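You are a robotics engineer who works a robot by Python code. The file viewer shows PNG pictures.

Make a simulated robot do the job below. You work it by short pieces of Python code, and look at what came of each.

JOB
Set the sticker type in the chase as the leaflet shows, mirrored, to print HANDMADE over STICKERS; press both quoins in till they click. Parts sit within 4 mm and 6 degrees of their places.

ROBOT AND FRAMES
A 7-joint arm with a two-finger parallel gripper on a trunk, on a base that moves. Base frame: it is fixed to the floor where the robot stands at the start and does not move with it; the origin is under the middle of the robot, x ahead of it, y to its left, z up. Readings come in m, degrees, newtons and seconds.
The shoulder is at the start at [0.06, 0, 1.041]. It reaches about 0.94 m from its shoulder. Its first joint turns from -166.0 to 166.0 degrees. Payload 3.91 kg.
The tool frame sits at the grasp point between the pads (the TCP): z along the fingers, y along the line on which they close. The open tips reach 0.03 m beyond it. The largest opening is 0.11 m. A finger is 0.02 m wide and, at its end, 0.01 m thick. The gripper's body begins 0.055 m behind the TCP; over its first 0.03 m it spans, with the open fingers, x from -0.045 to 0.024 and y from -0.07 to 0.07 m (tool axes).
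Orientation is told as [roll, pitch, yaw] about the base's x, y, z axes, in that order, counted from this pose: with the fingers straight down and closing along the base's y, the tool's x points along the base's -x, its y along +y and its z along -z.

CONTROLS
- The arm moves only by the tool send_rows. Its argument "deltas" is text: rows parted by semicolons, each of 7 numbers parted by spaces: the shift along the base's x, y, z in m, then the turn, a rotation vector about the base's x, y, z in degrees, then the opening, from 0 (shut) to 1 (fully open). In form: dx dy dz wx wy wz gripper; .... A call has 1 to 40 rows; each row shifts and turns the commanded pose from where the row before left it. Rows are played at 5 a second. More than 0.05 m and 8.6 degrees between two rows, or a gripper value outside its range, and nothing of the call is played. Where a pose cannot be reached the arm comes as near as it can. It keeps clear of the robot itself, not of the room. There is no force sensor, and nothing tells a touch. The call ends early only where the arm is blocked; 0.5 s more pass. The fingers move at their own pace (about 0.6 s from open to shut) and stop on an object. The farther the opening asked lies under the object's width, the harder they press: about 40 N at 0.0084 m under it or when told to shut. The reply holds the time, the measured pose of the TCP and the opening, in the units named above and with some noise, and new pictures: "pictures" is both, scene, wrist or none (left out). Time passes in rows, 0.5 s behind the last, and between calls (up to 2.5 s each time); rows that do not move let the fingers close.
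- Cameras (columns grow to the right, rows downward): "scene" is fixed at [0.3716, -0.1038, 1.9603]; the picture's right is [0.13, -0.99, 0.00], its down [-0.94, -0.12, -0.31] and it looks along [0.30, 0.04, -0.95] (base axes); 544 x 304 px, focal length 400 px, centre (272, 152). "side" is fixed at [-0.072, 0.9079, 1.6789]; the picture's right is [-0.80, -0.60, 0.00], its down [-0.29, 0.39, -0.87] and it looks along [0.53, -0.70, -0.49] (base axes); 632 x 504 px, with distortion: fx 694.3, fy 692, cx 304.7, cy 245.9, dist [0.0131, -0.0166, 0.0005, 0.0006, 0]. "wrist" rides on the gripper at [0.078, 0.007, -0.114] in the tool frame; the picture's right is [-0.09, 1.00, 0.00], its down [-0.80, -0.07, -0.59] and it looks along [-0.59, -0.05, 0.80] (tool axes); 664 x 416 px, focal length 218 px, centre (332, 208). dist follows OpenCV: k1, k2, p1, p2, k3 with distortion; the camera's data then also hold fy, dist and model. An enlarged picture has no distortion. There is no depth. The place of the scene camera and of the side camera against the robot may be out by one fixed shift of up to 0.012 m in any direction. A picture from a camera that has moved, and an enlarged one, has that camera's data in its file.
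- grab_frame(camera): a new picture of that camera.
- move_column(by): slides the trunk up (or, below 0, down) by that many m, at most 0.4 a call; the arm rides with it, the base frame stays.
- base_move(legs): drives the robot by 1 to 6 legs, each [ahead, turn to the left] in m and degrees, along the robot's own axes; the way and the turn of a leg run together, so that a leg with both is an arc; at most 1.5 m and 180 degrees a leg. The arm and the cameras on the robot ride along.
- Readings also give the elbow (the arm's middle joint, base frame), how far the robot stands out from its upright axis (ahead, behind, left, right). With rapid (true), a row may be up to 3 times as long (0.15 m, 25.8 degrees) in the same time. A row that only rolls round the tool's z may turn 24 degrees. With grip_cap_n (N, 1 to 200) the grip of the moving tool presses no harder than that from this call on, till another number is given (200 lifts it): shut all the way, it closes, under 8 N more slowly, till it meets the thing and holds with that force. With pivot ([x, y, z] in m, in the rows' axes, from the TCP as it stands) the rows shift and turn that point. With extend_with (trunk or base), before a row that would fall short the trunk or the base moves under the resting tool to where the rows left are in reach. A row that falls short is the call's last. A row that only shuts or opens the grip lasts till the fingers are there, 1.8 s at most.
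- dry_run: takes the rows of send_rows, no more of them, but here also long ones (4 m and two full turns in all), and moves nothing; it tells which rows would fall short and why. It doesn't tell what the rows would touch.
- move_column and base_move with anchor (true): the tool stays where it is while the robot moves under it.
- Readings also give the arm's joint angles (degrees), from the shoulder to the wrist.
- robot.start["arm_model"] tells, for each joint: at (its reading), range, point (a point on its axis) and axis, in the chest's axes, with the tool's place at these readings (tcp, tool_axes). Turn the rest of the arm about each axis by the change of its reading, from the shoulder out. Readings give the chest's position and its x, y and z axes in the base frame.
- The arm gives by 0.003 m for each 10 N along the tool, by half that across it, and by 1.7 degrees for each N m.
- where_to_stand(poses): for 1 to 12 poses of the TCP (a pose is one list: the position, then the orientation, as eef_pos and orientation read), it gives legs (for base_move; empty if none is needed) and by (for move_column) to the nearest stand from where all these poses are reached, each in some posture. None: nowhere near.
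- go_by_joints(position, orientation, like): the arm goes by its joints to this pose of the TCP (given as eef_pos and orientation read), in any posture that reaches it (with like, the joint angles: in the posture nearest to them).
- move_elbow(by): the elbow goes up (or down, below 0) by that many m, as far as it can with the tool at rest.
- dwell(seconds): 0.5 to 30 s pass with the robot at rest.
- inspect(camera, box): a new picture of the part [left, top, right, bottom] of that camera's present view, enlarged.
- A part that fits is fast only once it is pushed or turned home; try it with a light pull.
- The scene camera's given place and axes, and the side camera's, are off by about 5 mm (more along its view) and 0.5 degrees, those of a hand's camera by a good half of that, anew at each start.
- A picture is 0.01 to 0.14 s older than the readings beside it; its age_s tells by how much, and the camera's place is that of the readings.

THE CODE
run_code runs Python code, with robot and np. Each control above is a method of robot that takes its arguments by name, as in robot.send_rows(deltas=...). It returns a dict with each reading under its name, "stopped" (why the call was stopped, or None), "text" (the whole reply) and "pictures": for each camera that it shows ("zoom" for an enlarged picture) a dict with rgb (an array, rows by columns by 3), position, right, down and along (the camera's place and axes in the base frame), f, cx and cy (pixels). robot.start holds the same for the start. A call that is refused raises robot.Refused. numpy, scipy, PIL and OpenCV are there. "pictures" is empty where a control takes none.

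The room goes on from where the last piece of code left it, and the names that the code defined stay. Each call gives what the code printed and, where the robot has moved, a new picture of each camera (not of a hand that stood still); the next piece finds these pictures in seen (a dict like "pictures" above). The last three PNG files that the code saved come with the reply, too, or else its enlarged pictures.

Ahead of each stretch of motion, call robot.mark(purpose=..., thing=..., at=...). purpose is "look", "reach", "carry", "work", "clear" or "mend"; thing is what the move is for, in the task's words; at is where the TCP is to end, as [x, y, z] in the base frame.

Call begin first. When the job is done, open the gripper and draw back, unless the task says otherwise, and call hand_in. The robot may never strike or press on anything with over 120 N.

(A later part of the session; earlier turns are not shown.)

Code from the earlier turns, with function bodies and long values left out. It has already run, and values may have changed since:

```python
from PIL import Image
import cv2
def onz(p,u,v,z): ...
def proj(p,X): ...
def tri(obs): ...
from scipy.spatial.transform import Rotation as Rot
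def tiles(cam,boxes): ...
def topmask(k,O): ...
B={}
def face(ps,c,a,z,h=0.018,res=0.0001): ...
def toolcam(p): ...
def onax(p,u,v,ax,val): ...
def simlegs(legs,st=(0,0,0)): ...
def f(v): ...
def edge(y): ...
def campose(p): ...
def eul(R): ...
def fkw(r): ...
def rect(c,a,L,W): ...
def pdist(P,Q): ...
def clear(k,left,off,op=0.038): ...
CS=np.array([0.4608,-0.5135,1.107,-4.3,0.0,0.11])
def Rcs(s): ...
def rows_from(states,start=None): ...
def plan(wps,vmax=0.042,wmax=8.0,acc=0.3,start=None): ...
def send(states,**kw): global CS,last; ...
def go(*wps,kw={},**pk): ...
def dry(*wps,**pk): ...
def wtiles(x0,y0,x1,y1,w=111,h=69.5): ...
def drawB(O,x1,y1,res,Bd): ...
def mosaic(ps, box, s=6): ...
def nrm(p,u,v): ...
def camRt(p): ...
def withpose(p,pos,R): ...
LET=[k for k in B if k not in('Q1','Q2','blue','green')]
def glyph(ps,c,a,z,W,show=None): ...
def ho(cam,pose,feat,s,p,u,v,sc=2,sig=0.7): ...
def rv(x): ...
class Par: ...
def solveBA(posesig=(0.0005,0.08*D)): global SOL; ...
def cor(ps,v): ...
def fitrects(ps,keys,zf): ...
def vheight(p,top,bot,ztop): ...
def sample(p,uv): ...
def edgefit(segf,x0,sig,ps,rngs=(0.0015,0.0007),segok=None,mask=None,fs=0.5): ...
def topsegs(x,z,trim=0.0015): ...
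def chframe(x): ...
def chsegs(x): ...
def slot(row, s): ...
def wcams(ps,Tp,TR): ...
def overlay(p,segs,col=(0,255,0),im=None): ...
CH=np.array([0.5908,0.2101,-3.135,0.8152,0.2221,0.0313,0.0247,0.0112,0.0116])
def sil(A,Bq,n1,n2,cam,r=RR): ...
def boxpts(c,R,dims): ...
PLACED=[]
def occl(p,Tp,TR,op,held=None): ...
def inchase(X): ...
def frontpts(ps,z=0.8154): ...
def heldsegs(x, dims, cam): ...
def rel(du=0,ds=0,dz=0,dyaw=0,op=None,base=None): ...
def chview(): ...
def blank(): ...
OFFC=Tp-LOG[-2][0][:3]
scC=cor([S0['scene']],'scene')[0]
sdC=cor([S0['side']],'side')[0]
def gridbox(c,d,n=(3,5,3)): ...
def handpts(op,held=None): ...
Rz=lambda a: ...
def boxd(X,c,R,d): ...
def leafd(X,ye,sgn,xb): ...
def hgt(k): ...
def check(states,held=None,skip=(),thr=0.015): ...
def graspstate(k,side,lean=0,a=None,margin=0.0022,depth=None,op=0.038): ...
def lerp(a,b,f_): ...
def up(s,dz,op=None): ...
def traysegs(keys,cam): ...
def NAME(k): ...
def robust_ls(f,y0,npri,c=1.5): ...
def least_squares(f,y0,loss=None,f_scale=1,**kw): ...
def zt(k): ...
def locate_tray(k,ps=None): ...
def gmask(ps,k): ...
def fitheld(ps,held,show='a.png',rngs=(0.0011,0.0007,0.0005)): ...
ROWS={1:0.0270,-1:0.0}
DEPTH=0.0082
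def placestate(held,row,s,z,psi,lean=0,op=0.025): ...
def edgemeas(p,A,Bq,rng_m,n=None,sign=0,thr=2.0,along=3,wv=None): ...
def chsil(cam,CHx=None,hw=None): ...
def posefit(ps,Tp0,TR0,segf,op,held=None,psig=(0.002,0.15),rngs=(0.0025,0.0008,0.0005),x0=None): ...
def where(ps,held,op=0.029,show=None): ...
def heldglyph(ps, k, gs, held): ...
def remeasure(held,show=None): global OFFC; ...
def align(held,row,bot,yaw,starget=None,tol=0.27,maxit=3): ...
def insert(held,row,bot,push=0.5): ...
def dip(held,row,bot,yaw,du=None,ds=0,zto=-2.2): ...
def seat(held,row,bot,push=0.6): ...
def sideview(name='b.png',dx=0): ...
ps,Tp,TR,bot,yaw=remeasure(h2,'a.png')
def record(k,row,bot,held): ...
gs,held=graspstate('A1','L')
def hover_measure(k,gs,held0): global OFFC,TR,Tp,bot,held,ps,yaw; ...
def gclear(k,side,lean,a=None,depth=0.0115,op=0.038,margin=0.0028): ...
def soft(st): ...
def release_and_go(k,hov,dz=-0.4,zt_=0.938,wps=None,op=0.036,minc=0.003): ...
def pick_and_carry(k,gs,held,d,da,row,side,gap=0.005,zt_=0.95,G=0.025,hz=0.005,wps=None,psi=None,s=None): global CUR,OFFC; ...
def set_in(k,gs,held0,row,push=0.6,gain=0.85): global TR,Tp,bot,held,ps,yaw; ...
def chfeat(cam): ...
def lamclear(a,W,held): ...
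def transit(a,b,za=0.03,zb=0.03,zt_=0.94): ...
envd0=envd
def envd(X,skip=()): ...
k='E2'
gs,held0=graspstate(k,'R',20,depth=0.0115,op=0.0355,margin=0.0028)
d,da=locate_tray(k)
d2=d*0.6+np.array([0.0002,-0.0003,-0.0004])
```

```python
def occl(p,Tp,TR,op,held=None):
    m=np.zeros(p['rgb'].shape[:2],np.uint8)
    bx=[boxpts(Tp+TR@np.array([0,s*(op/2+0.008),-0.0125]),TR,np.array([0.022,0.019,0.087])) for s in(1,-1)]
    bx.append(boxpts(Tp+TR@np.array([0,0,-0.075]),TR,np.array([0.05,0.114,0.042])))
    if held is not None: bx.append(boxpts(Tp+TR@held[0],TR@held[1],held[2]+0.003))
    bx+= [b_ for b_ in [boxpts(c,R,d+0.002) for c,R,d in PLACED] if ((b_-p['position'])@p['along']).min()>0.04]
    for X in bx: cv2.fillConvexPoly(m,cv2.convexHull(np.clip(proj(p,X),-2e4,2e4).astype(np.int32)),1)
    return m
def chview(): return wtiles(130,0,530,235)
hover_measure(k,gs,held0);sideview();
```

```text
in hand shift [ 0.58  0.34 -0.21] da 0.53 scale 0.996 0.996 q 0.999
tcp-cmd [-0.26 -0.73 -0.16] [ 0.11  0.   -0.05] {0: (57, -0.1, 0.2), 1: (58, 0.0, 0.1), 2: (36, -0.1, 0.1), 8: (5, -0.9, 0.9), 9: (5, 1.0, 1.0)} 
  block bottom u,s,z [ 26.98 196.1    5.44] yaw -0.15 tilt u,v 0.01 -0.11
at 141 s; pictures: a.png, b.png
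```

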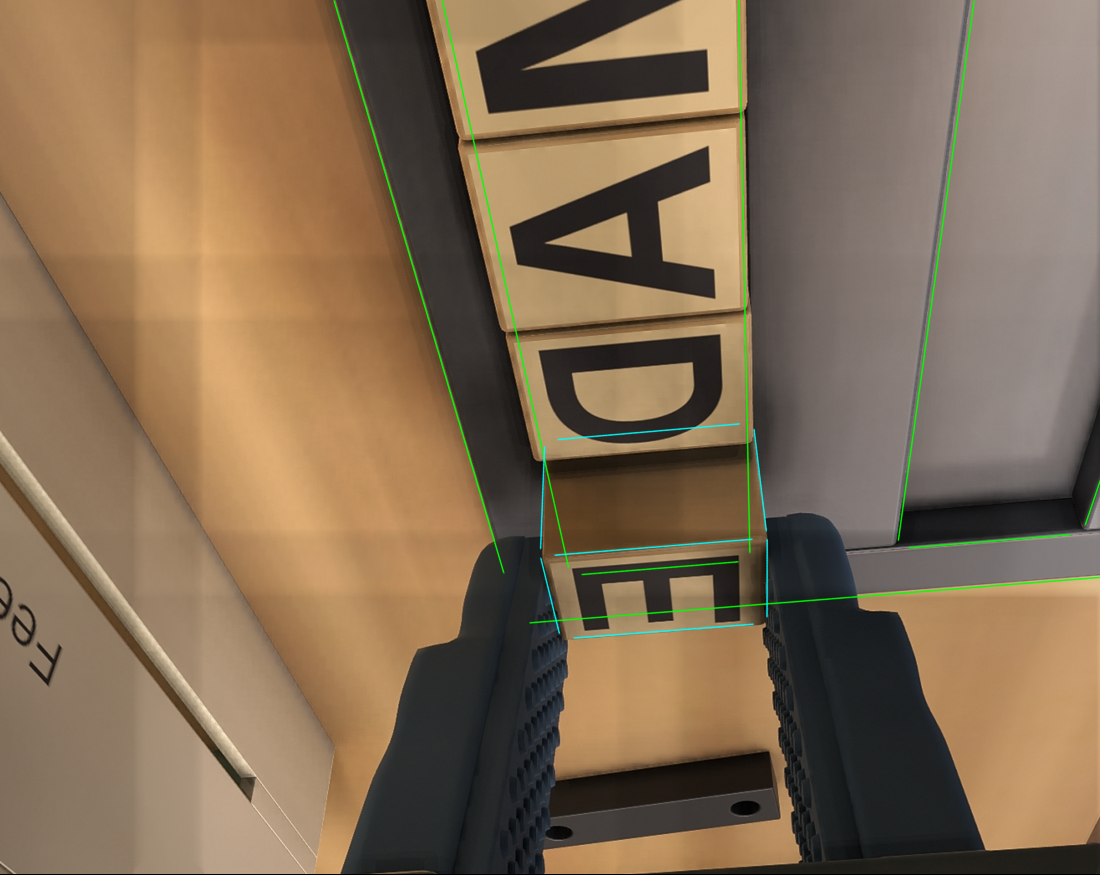

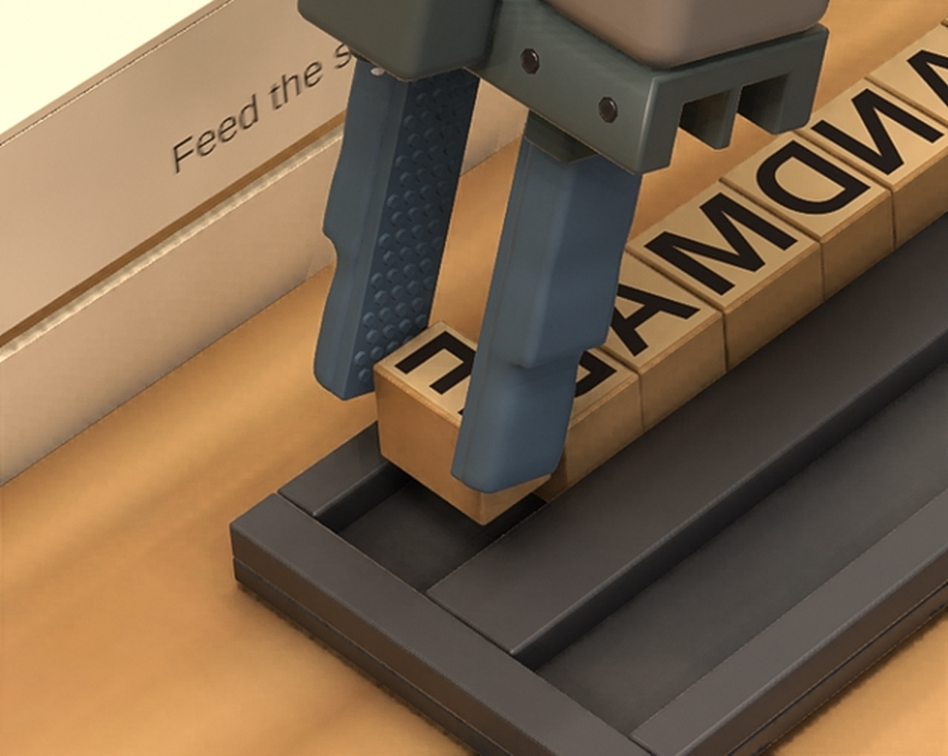

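```python
set_in(k,gs,held0,1,gain=0.7,push=0.9)
```

```text
n 3 t 142.2 stop None cmd [ 0.6236  0.2929  0.8568 86.7745 20.      0.0235] 
  cam-cmd mm [ 1.54  0.84 -0.04] deg [ 0.09 -0.14 -0.15] eef-cmd [-0.4  0.4  0.9] open 0.0291 q [-36.2, 51.8, 36.8, 90.9, -35.5, 30.4, -5.5] chest z 1.0396
tcp-cmd [ 0.41 -0.1  -0.28] [ 0.11 -0.01 -0.07] {0: (55, 0.0, 0.2), 1: (58, 0.0, 0.0), 2: (21, -0.0, 0.1), 8: (5, -1.1, 1.1), 9: (5, 0.9, 0.9)} 
  block bottom u,s,z [ 28.35 196.77  -2.32] yaw -0.17 tilt u,v -0.01 -0.12
n 3 t 143.1 stop None cmd [ 0.6231  0.2879  0.8515 86.7745 20.      0.0235] 
  cam-cmd mm [ 2.03 -0.02  0.29] deg [ 0.1  -0.22 -0.18] eef-cmd [0.9 1.6 1.2] open 0.0291 q [-36.0, 51.8, 36.4, 91.9, -35.8, 29.3, -5.3] chest z 1.0396
in hand shift [ 0.58  0.34 -0.21] da 0.54 scale 0.996 0.996 q 0.999
tcp-cmd [0.58 0.26 0.22] [ 0.17 -0.14 -0.07] {0: (52, 0.0, 0.2), 1: (65, 0.0, 0.0), 2: (40, -0.0, 0.1), 8: (5, -1.0, 1.0), 9: (5, 0.9, 0.9)} 
  block bottom u,s,z [ 28.34 192.15  -7.1 ] yaw -0.17 tilt u,v -0.13 -0.18
gap to the row -0.48
at 143 s; pictures: scene, wrist, side, a.png, b.png
```

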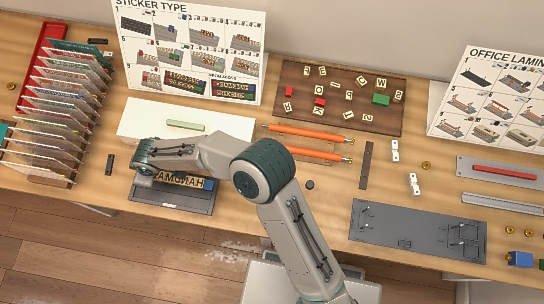

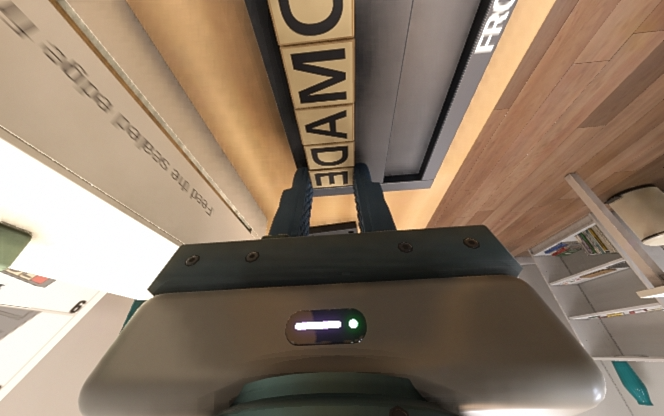

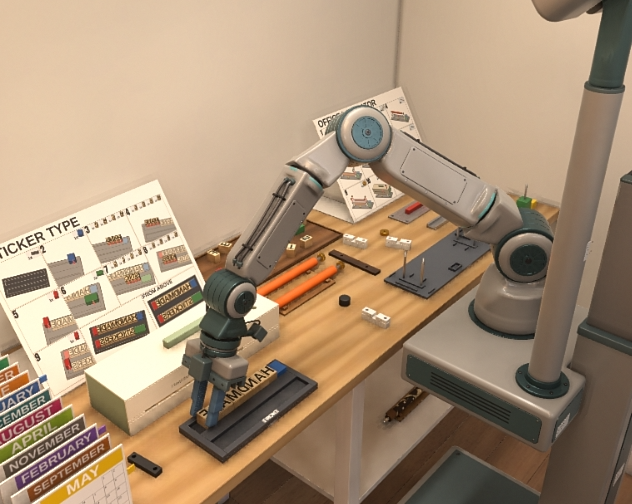

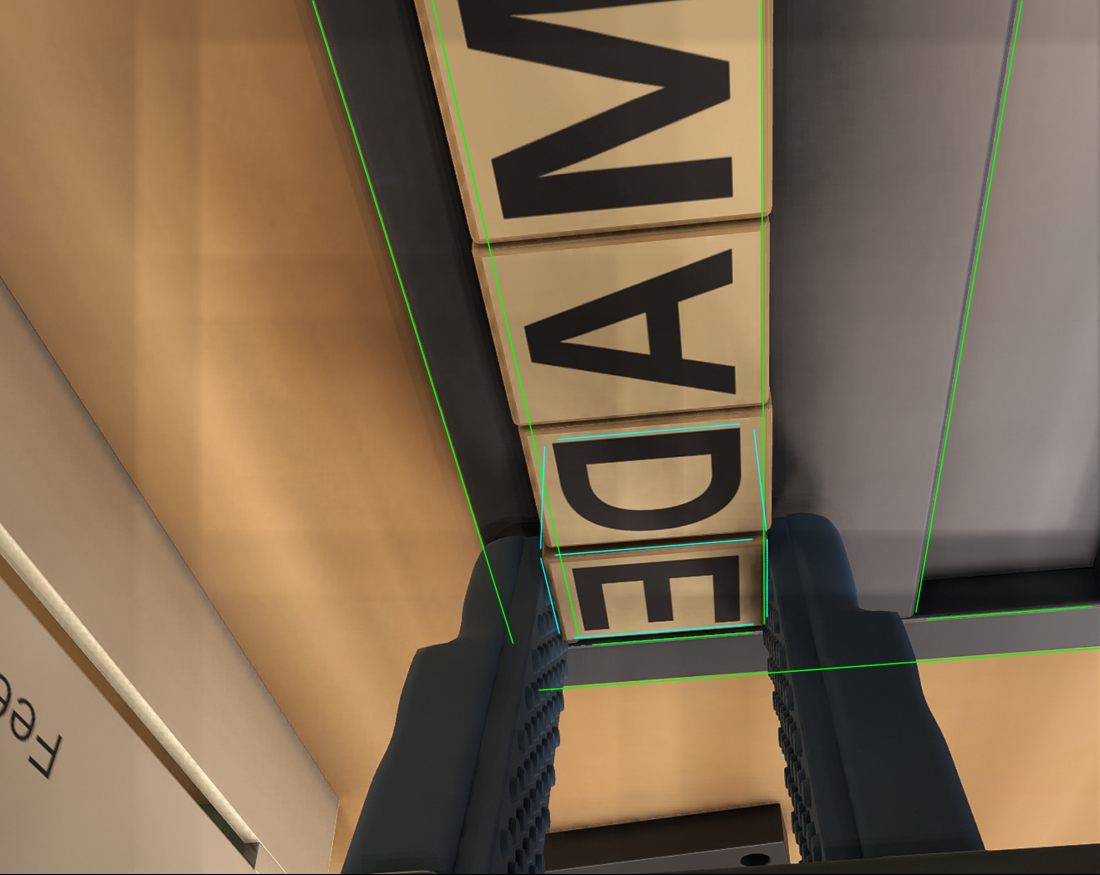

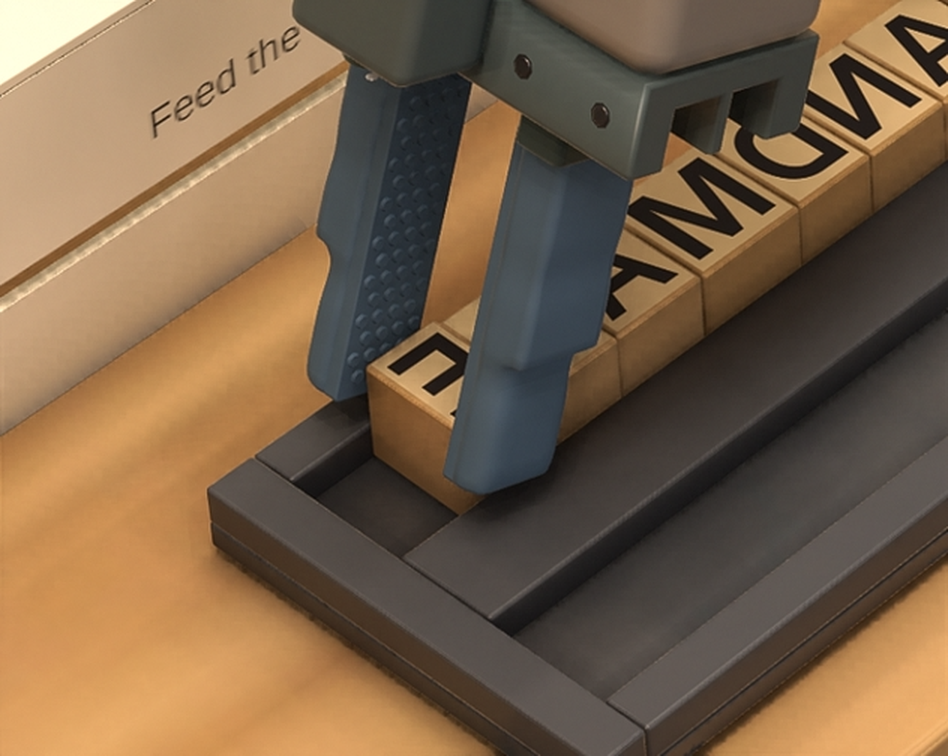

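```python
record('E2',1,bot,held)
k='Q1';gs,held0=graspstate(k,'R',0,a=B['Q1']['a'],depth=0.0075,margin=0.0022);print(gs)
release_and_go(k,up(gs,0.02),dz=-0.3)
d,da=locate_tray(k)
def chase_now(name='b.png',zplane=None):
    a=cor([robot.inspect(camera='scene',box=[125,162,223,217])['pictures']['zoom']],'scene');b=cor(tiles('side',[[172,385,277,469],[225,345,330,429]]),'side')
    xs=[]
    for pp in (a,b):
        def sg(x): return [s[:2] for s in chsil(pp[0]['position'],np.r_[x[:3],CH[3:]])]
        x,i=edgefit(sg,CH[:3],[.001,.001,.3],pp,rngs=(0.0012,0.0006));xs.append(x)
    print('chase moved',[np.r_[(x[:2]-CH[:2])*1e3,x[2]-CH[2]].round(2) for x in xs])
    z=zplane or CH[3]-DEPTH+0.023;ims=[]
    for pp in (a,b):
        im=face(pp,CH[:2],CH[2],z,0.13,0.0002)[350:950].copy()
        for s in range(0,230,10): cv2.line(im,(int(650+(111-s)*5),290),(int(650+(111-s)*5),310),(0,255,0),1)
        cv2.line(im,(95,50),(95,550),(0,255,0),1);cv2.line(im,(1205,50),(1205,550),(0,255,0),1);ims.append(im)
    Image.fromarray(np.vstack(ims)).save(name);return a,b
ca,cb=chase_now()
```

```text
row 1 ends at 201.02
[ 0.9407 -0.0802  0.847  87.2148  0.      0.038 ]
clear mm {'chase': 3.9, 'Q1': 13.1, 'R': 13.5}
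n 1 t 143.6 stop None cmd [ 0.6231  0.2879  0.8512 86.7745 20.      0.036 ] 
  cam-cmd mm [2.11 0.15 0.24] deg [ 0.08 -0.21 -0.17] eef-cmd [1.1 1.8 1.2] open 0.0359 q [-36.0, 51.8, 36.4, 91.8, -35.8, 29.3, -5.3] chest z 1.0396
n 20 t 148.0 stop None cmd [ 0.9407 -0.0802  0.867  87.2148  0.      0.038 ] 
  cam-cmd mm [1.88 1.14 0.26] deg [ 0.04 -0.05  0.06] eef-cmd [-0.1  0.4  1.3] open 0.0371 q [-1.4, 61.8, 36.6, 63.8, -35.5, 64.9, -54.0] chest z 1.0403
Q1 seen off by [ 0.01 -0.07  0.  ] da -0.11 scale 0.999 q 0.203
chase moved [array([-0.06,  0.54,  0.  ]), array([ 0.21, -0.59,  0.06])]
at 148 s; pictures: scene, wrist, side, a.png, b.png
```

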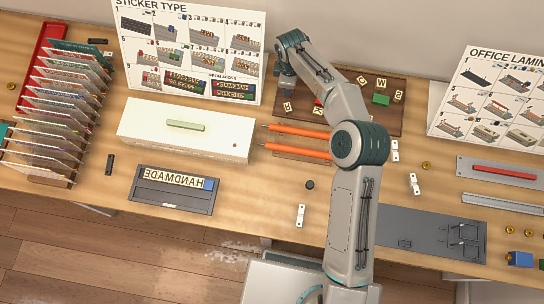

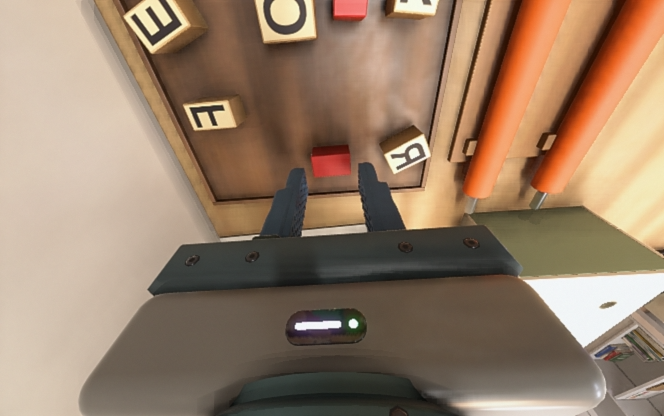

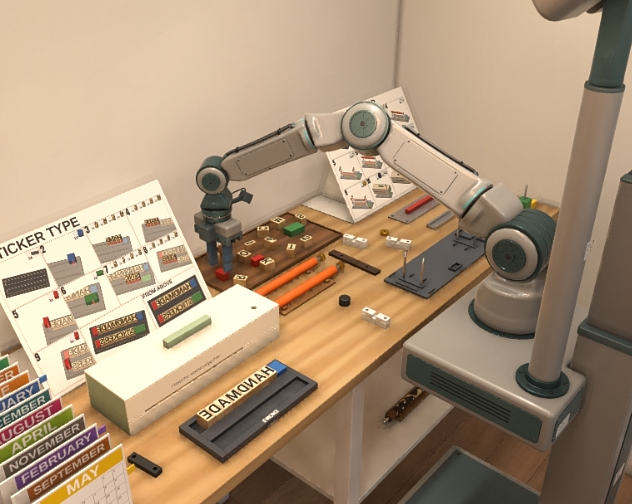

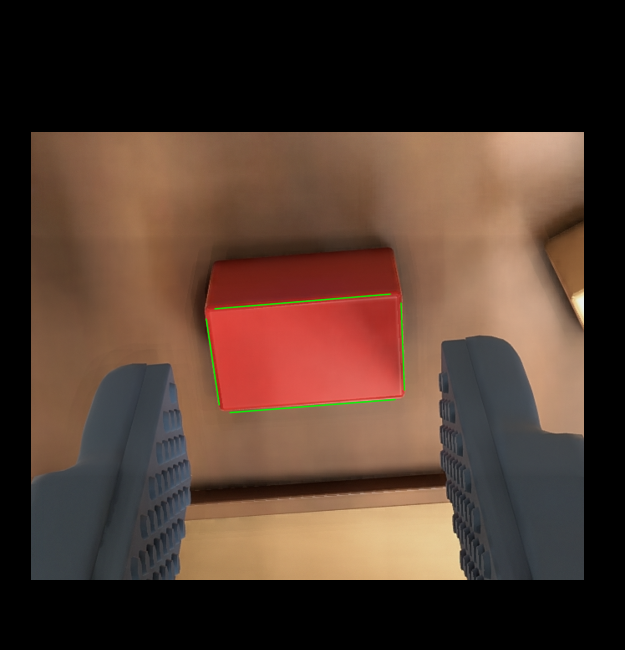

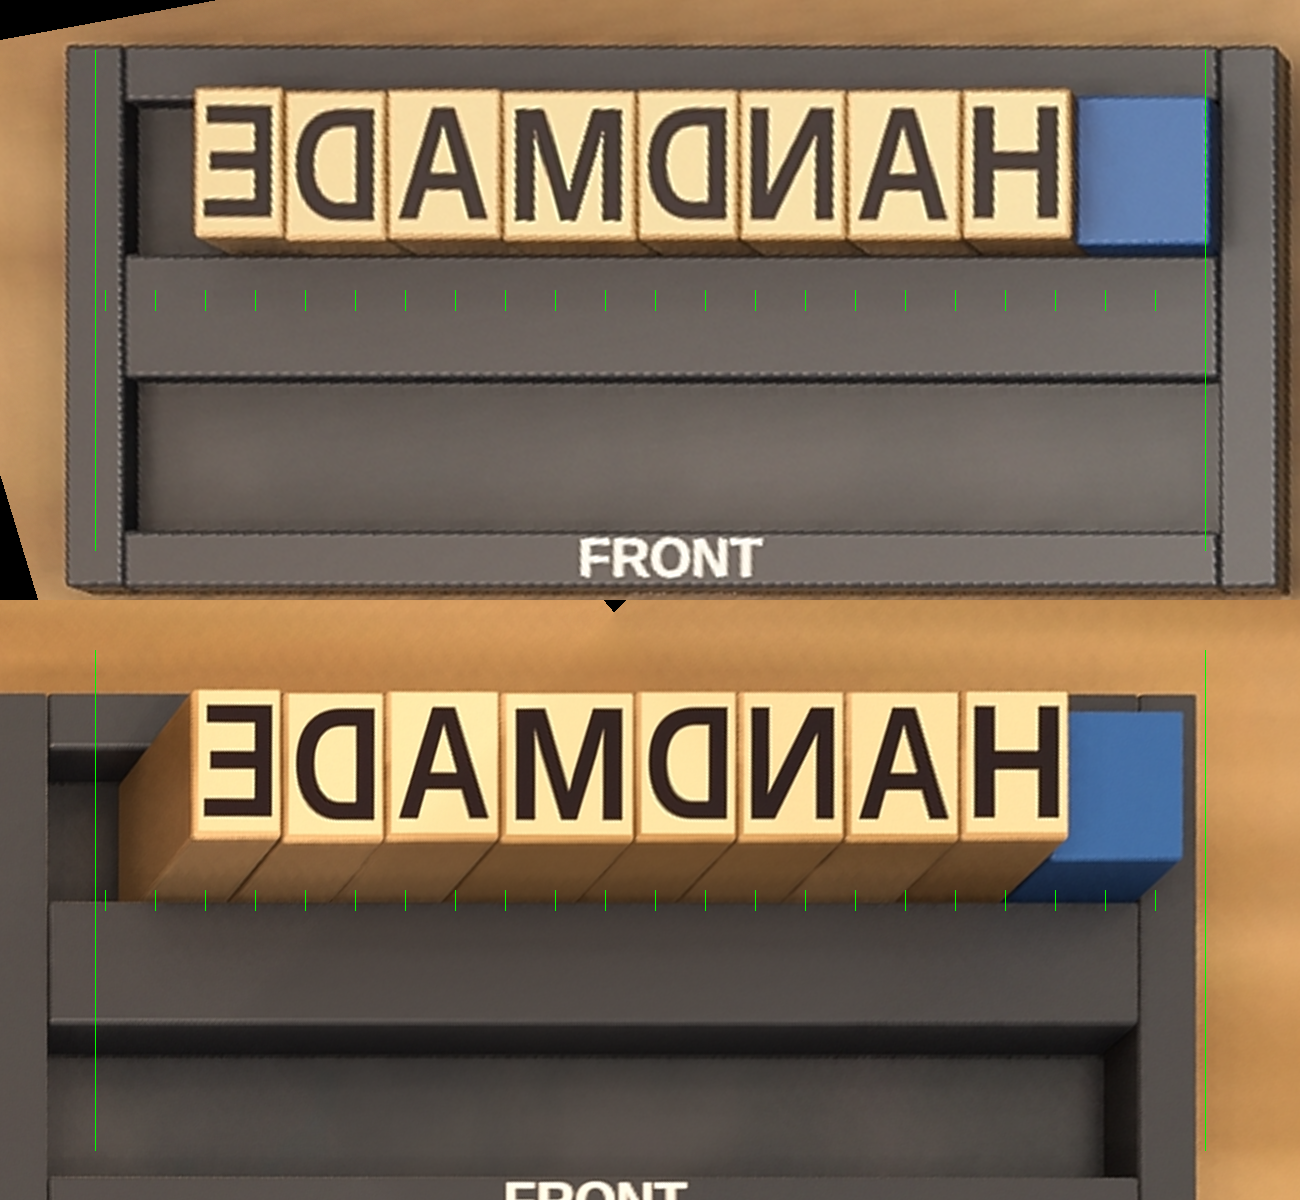

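```python
heldglyph0=heldglyph
def heldglyph(ps,k,gs,held,bottom=False):
    if k in LET: return heldglyph0(ps,k,gs,held)
    wv=np.array([1.,-1.5,0]) if k[0]=='Q' else np.array([-1.,1,0]);cs=wcams(ps,np.zeros(3),np.eye(3));cam=cs[0]['position']
    ex,ey,ez=held[1].T;outs=[ex,-ex,ey,-ey,ey,-ey]
    def sg(x):
        S=heldsegs(np.r_[x[:3],Rot.from_matrix(held[1]).as_rotvec(),held[2][0]],held[2],cam)
        return [(S[i][0],S[i][1],(wv,outs[i]*-1)) for i in ([0,1,2,3,4,5] if bottom else [1,4,5])]
    x,i=edgefit(sg,held[0],[.002,.0001,.0002 if not bottom else .0005],cs,rngs=(0.002,0.001,0.0006),fs=1.5)
    print('in hand shift',((x-held[0])*1e3).round(2),'mad %.2f n %d'%(i['mad'],i['n']));return (x*[1,0,1],held[1],held[2])
ROWS[1]=0.2018;OFFC0=np.array([0.0008,0.0002,-0.0006])
pick_and_carry(k,gs,held0,d*0.5,0,1,'R',G=0.020,s=0.2145,hz=0.006);hover_measure(k,gs,held0);sideview();
```

```text
clear mm {}
clear mm {'chase': 6.6}
n 7 t 149.9 stop None cmd [ 0.9409 -0.0804  0.847  87.2148  0.      0.02  ] 
  cam-cmd mm [0.55 0.81 0.67] deg [ 0.06  0.01 -0.02] eef-cmd [-0.2  0.6  0.4] open 0.0287 q [-1.6, 63.2, 35.9, 64.2, -35.9, 63.0, -53.7] chest z 1.0403
n 21 t 154.5 stop None cmd [ 0.6242  0.3157  0.8638 86.7745  0.      0.02  ] 
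  cam-cmd mm [ 1.05  0.46 -0.33] deg [ 0.29  0.14 -0.03] eef-cmd [-0.6  1.1  0.9] open 0.0287 q [-45.5, 60.5, 37.6, 68.1, -36.5, 62.7, -6.2] chest z 1.0399
in hand shift [-0.07 -0.11  0.17] mad 0.59 n 42
tcp-cmd [-0.49 -0.24 -1.06] [0.34 0.08 0.01] {0: (54, -0.1, 0.1), 1: (53, 0.0, 0.0), 2: (32, -0.1, 0.1), 8: (5, 0.2, 0.2)} 
  block bottom u,s,z [ 26.67 214.3    5.36] yaw -0.09 tilt u,v 0.09 -0.33
at 155 s; pictures: scene, wrist, side, a.png, b.png
```

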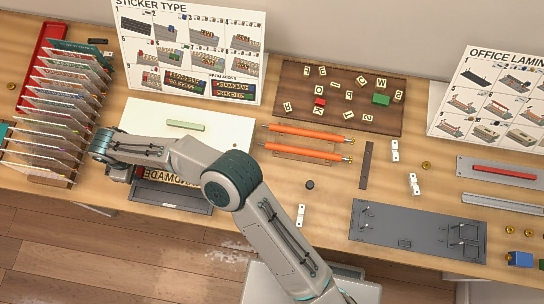

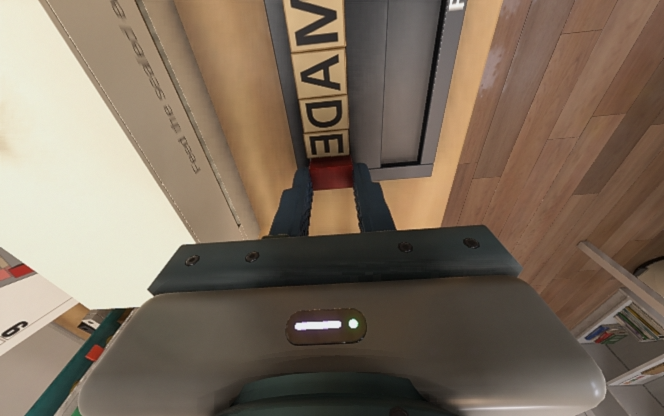

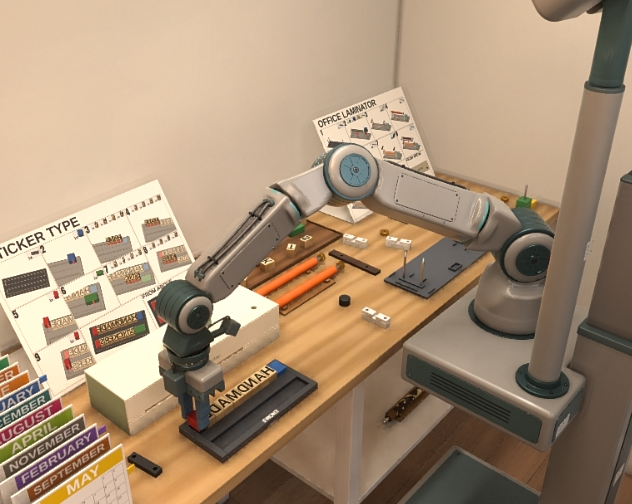

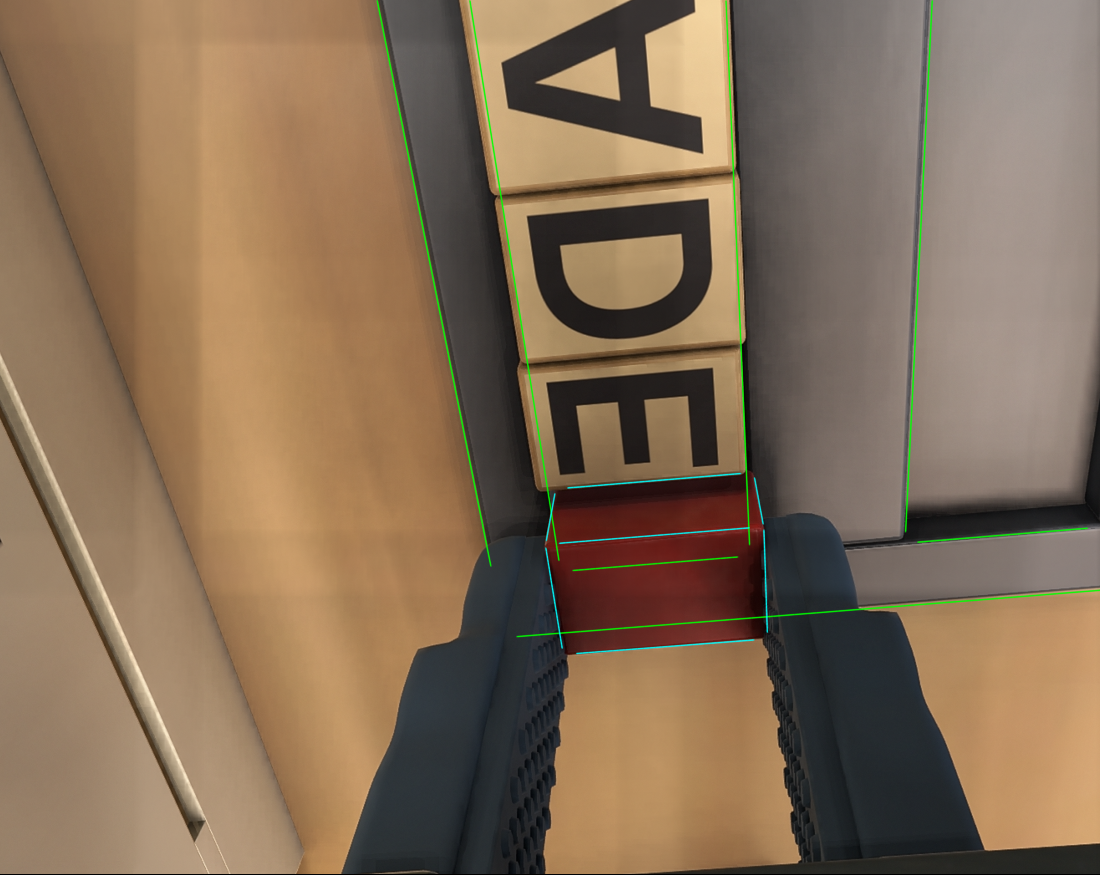

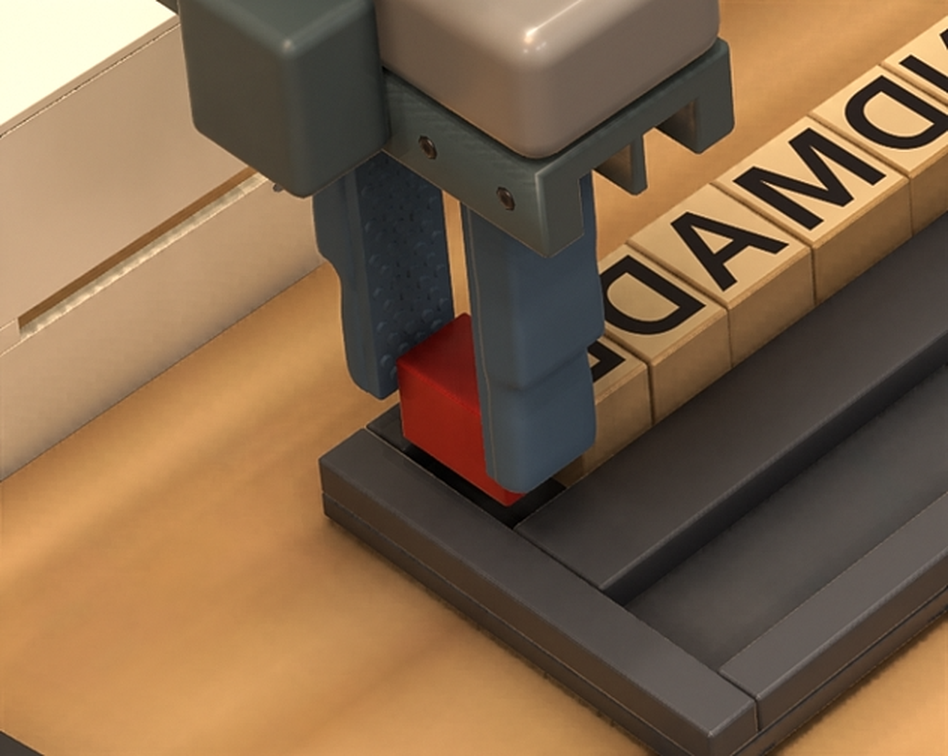

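```python
robot.mark(purpose='carry',thing='quoin',at=list(map(float,rel(1,-2.4,-13.5)[:3])))
def qdip(row,starget,gain=0.7):
    global bot,yaw,ps,Tp,TR
    du=(row*28-bot[0])*gain;ds=starget-bot[1]
    send([rel(du*.8,ds*.8,-(bot[2]-2.5)),rel(du,ds,-(bot[2]-0.8)),rel(du,ds,-(bot[2]+0.8)),rel(du,ds,-(bot[2]+2.2))])
    ps,Tp,TR,bot,yaw=remeasure(held,'a.png');sideview()
qdip(1,211.9)
```

```text
n 4 t 155.6 stop None cmd [ 0.625   0.3132  0.8562 86.7745  0.      0.02  ] 
  cam-cmd mm [ 1.55 -0.54  1.08] deg [ 0.19  0.13 -0.18] eef-cmd [1.4 0.4 2.2] open 0.0287 q [-45.2, 60.8, 37.3, 68.4, -36.6, 62.0, -6.3] chest z 1.0399
tcp-cmd [ 0.61 -0.25  0.32] [ 0.27  0.02 -0.  ] {0: (51, 0.0, 0.1), 1: (52, -0.0, 0.1), 2: (24, 0.0, 0.1), 8: (5, -0.0, 0.0)} 
  block bottom u,s,z [ 28.73 211.91  -0.82] yaw -0.10 tilt u,v 0.04 -0.27
at 156 s; pictures: scene, wrist, side, a.png, b.png
```

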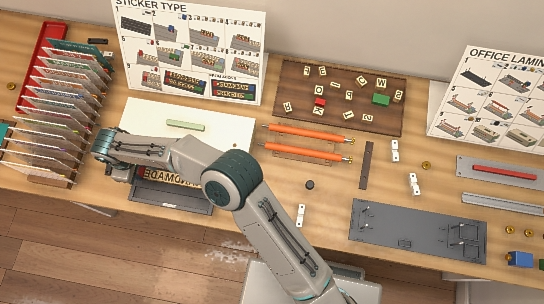

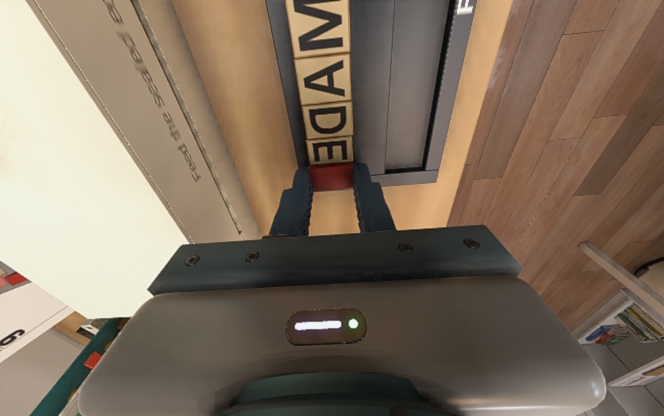

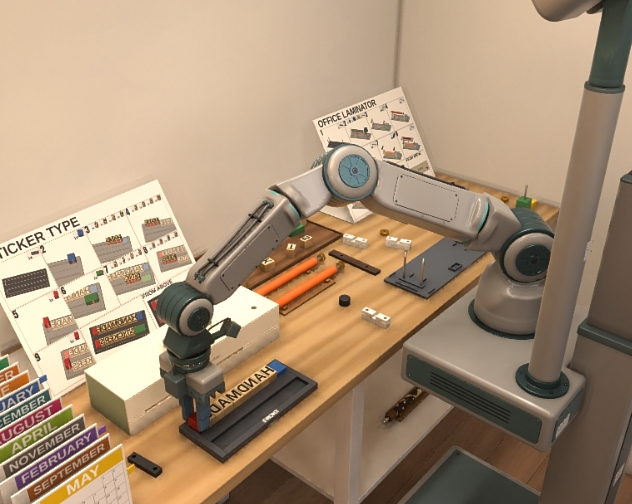

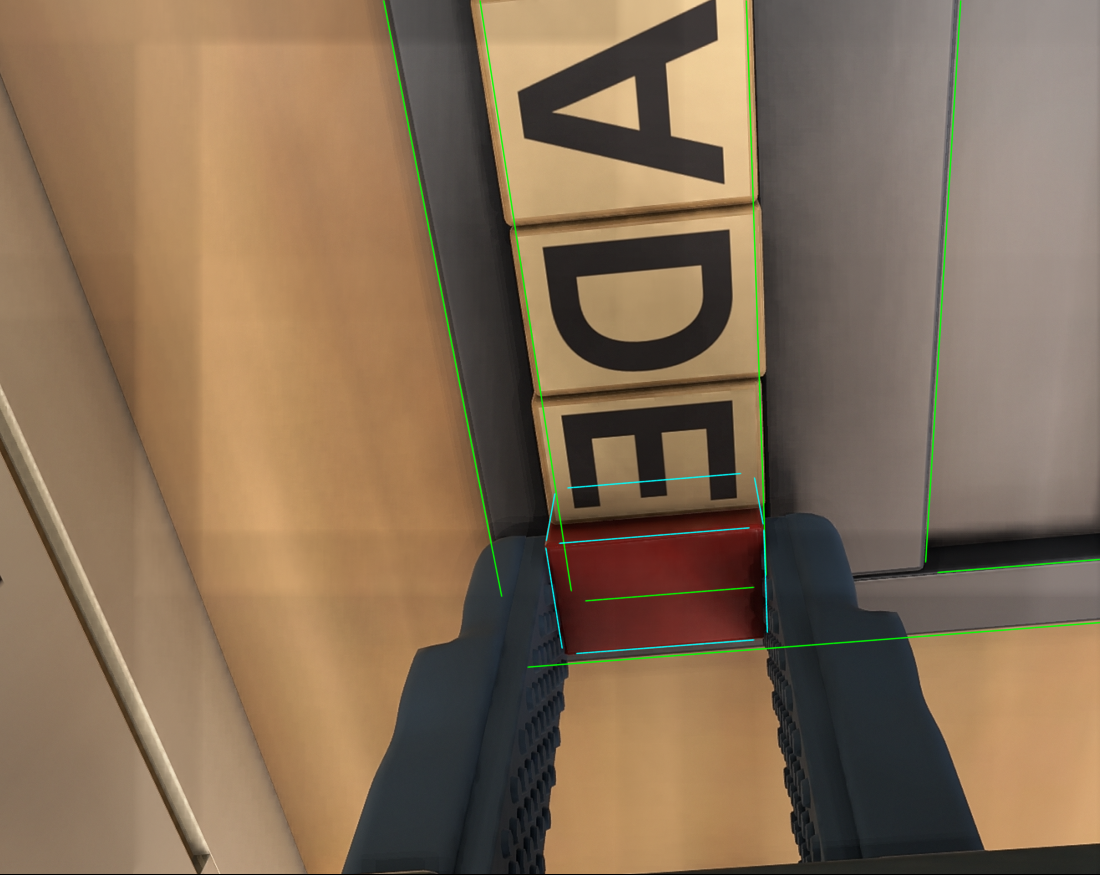

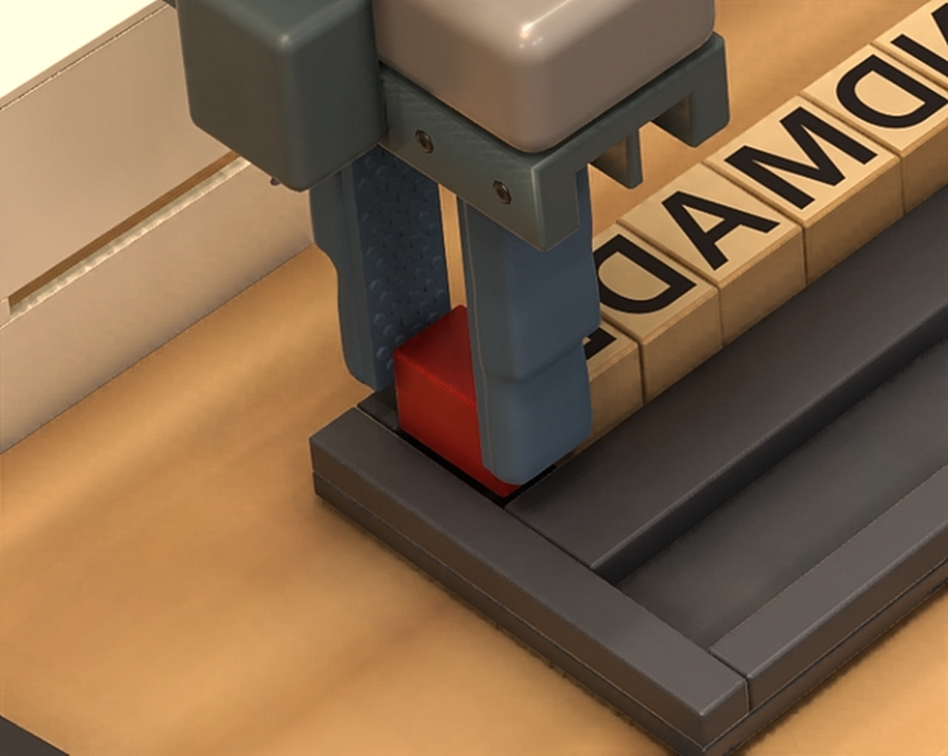

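```python
send([rel(-0.45,0,0),rel(-0.85,0,-0.3),rel(-0.85,0,-1.0)])
ps,Tp,TR,bot,yaw=remeasure(held,'a.png');sideview();
```

```text
n 3 t 156.4 stop None cmd [ 0.6241  0.3133  0.8552 86.7745  0.      0.02  ] 
  cam-cmd mm [1.76 0.38 0.33] deg [ 0.21  0.04 -0.09] eef-cmd [ 1.4 -0.3  1.6] open 0.0287 q [-45.3, 60.9, 37.3, 68.6, -36.7, 61.8, -6.2] chest z 1.0399
tcp-cmd [ 0.68 -0.05 -0.31] [0.28 0.   0.  ] {0: (51, -0.0, 0.1), 1: (52, -0.0, 0.1), 2: (23, 0.0, 0.1), 8: (5, -0.0, 0.0)} 
  block bottom u,s,z [ 27.96 212.12  -2.45] yaw -0.10 tilt u,v 0.02 -0.28
at 156 s; pictures: scene, wrist, side, a.png, b.png
```

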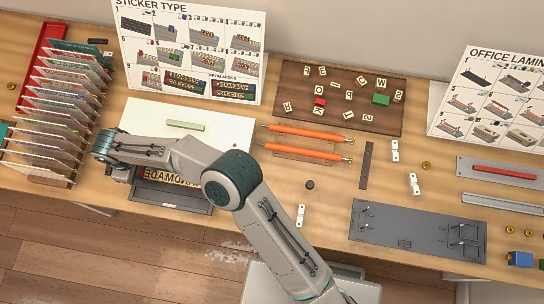

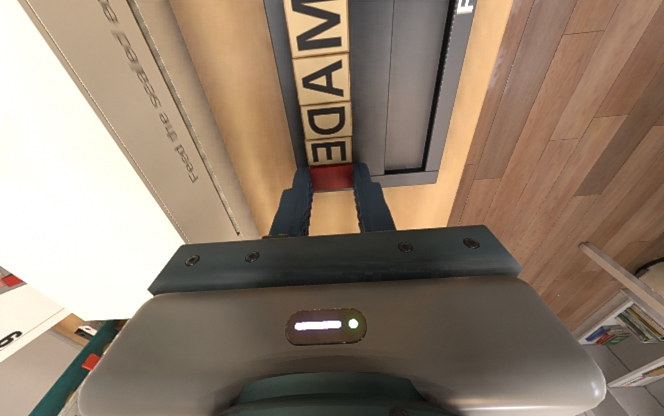

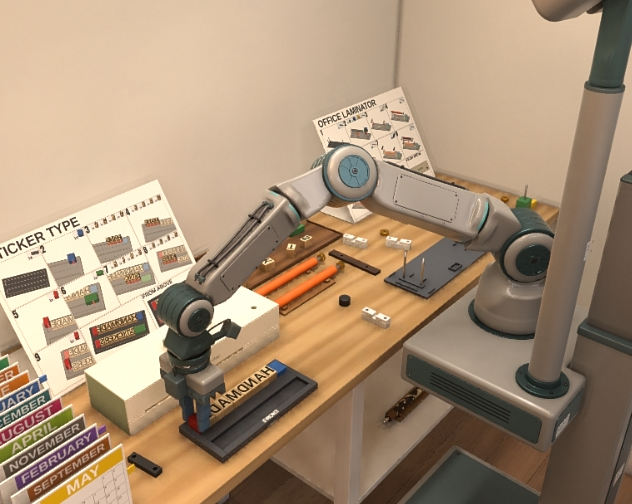

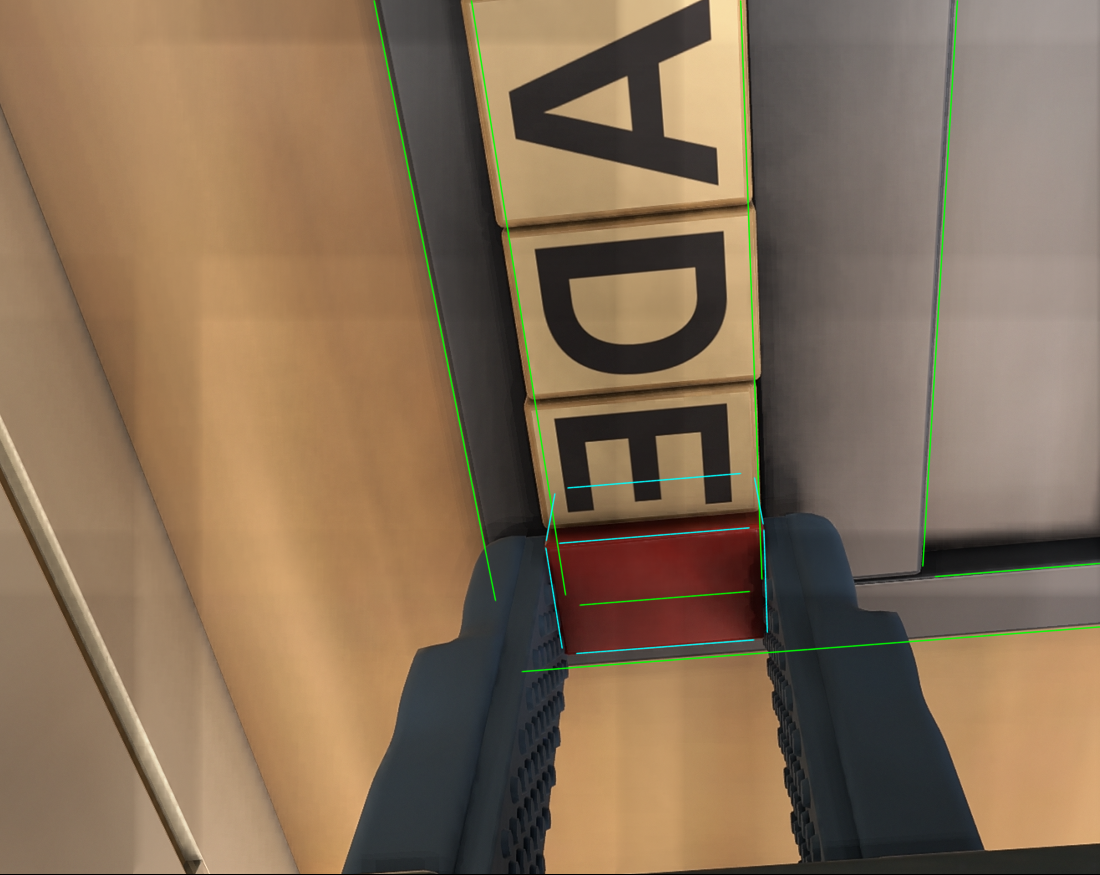

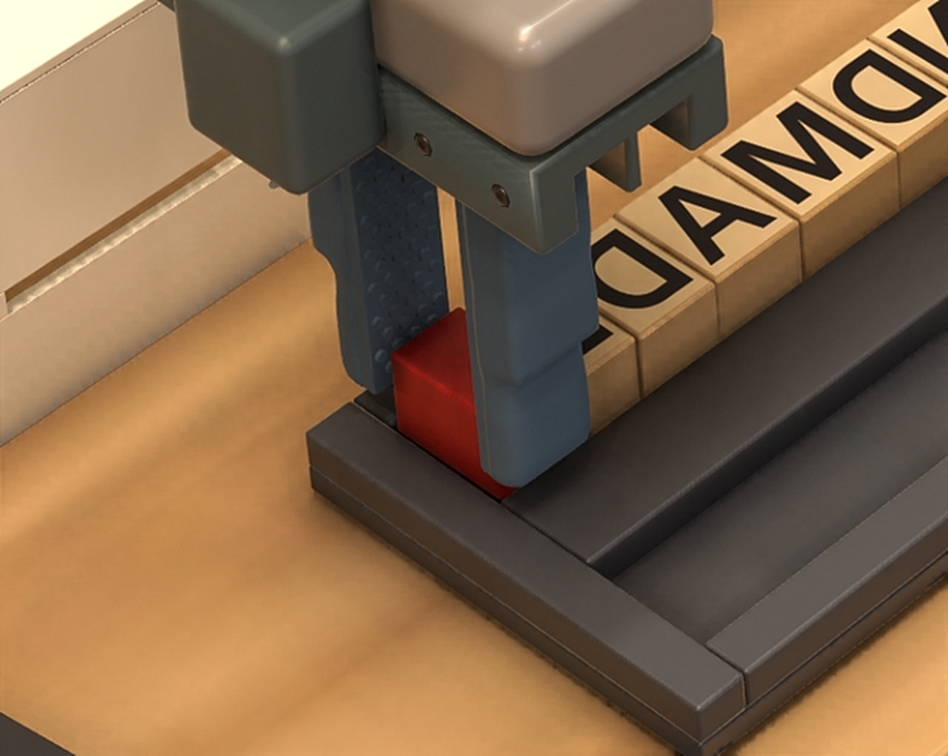

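```python
robot.mark(purpose='work',thing='quoin',at=list(map(float,rel(0,0,-6)[:3])))
OFFfree=OFFC.copy()
send([rel(0,0,-2.5),rel(0,0,-5),rel(0,0,-7.2)])
ps,Tp,TR,bot,yaw=remeasure(held,'a.png');h2=heldglyph(ps,k,gs,held0);zq0=sideview();
```

```text
n 3 t 157.6 stop None cmd [ 0.6241  0.3133  0.848  86.7745  0.      0.02  ] 
  cam-cmd mm [0.69 0.91 2.49] deg [ 0.32  0.02 -0.07] eef-cmd [0.1 0.3 2.3] open 0.0287 q [-45.5, 61.4, 37.0, 68.6, -36.8, 61.2, -6.0] chest z 1.0399
tcp-cmd [0.39 0.35 1.09] [ 0.35  0.03 -0.01] {0: (49, 0.0, 0.1), 1: (54, -0.0, 0.1), 2: (42, 0.0, 0.0), 8: (5, -0.0, 0.0)} 
  block bottom u,s,z [ 27.63 212.55  -8.25] yaw -0.11 tilt u,v 0.05 -0.35
in hand shift [-0.07 -0.1   0.15] mad 0.59 n 42
at 158 s; pictures: scene, wrist, side, a.png, b.png
```

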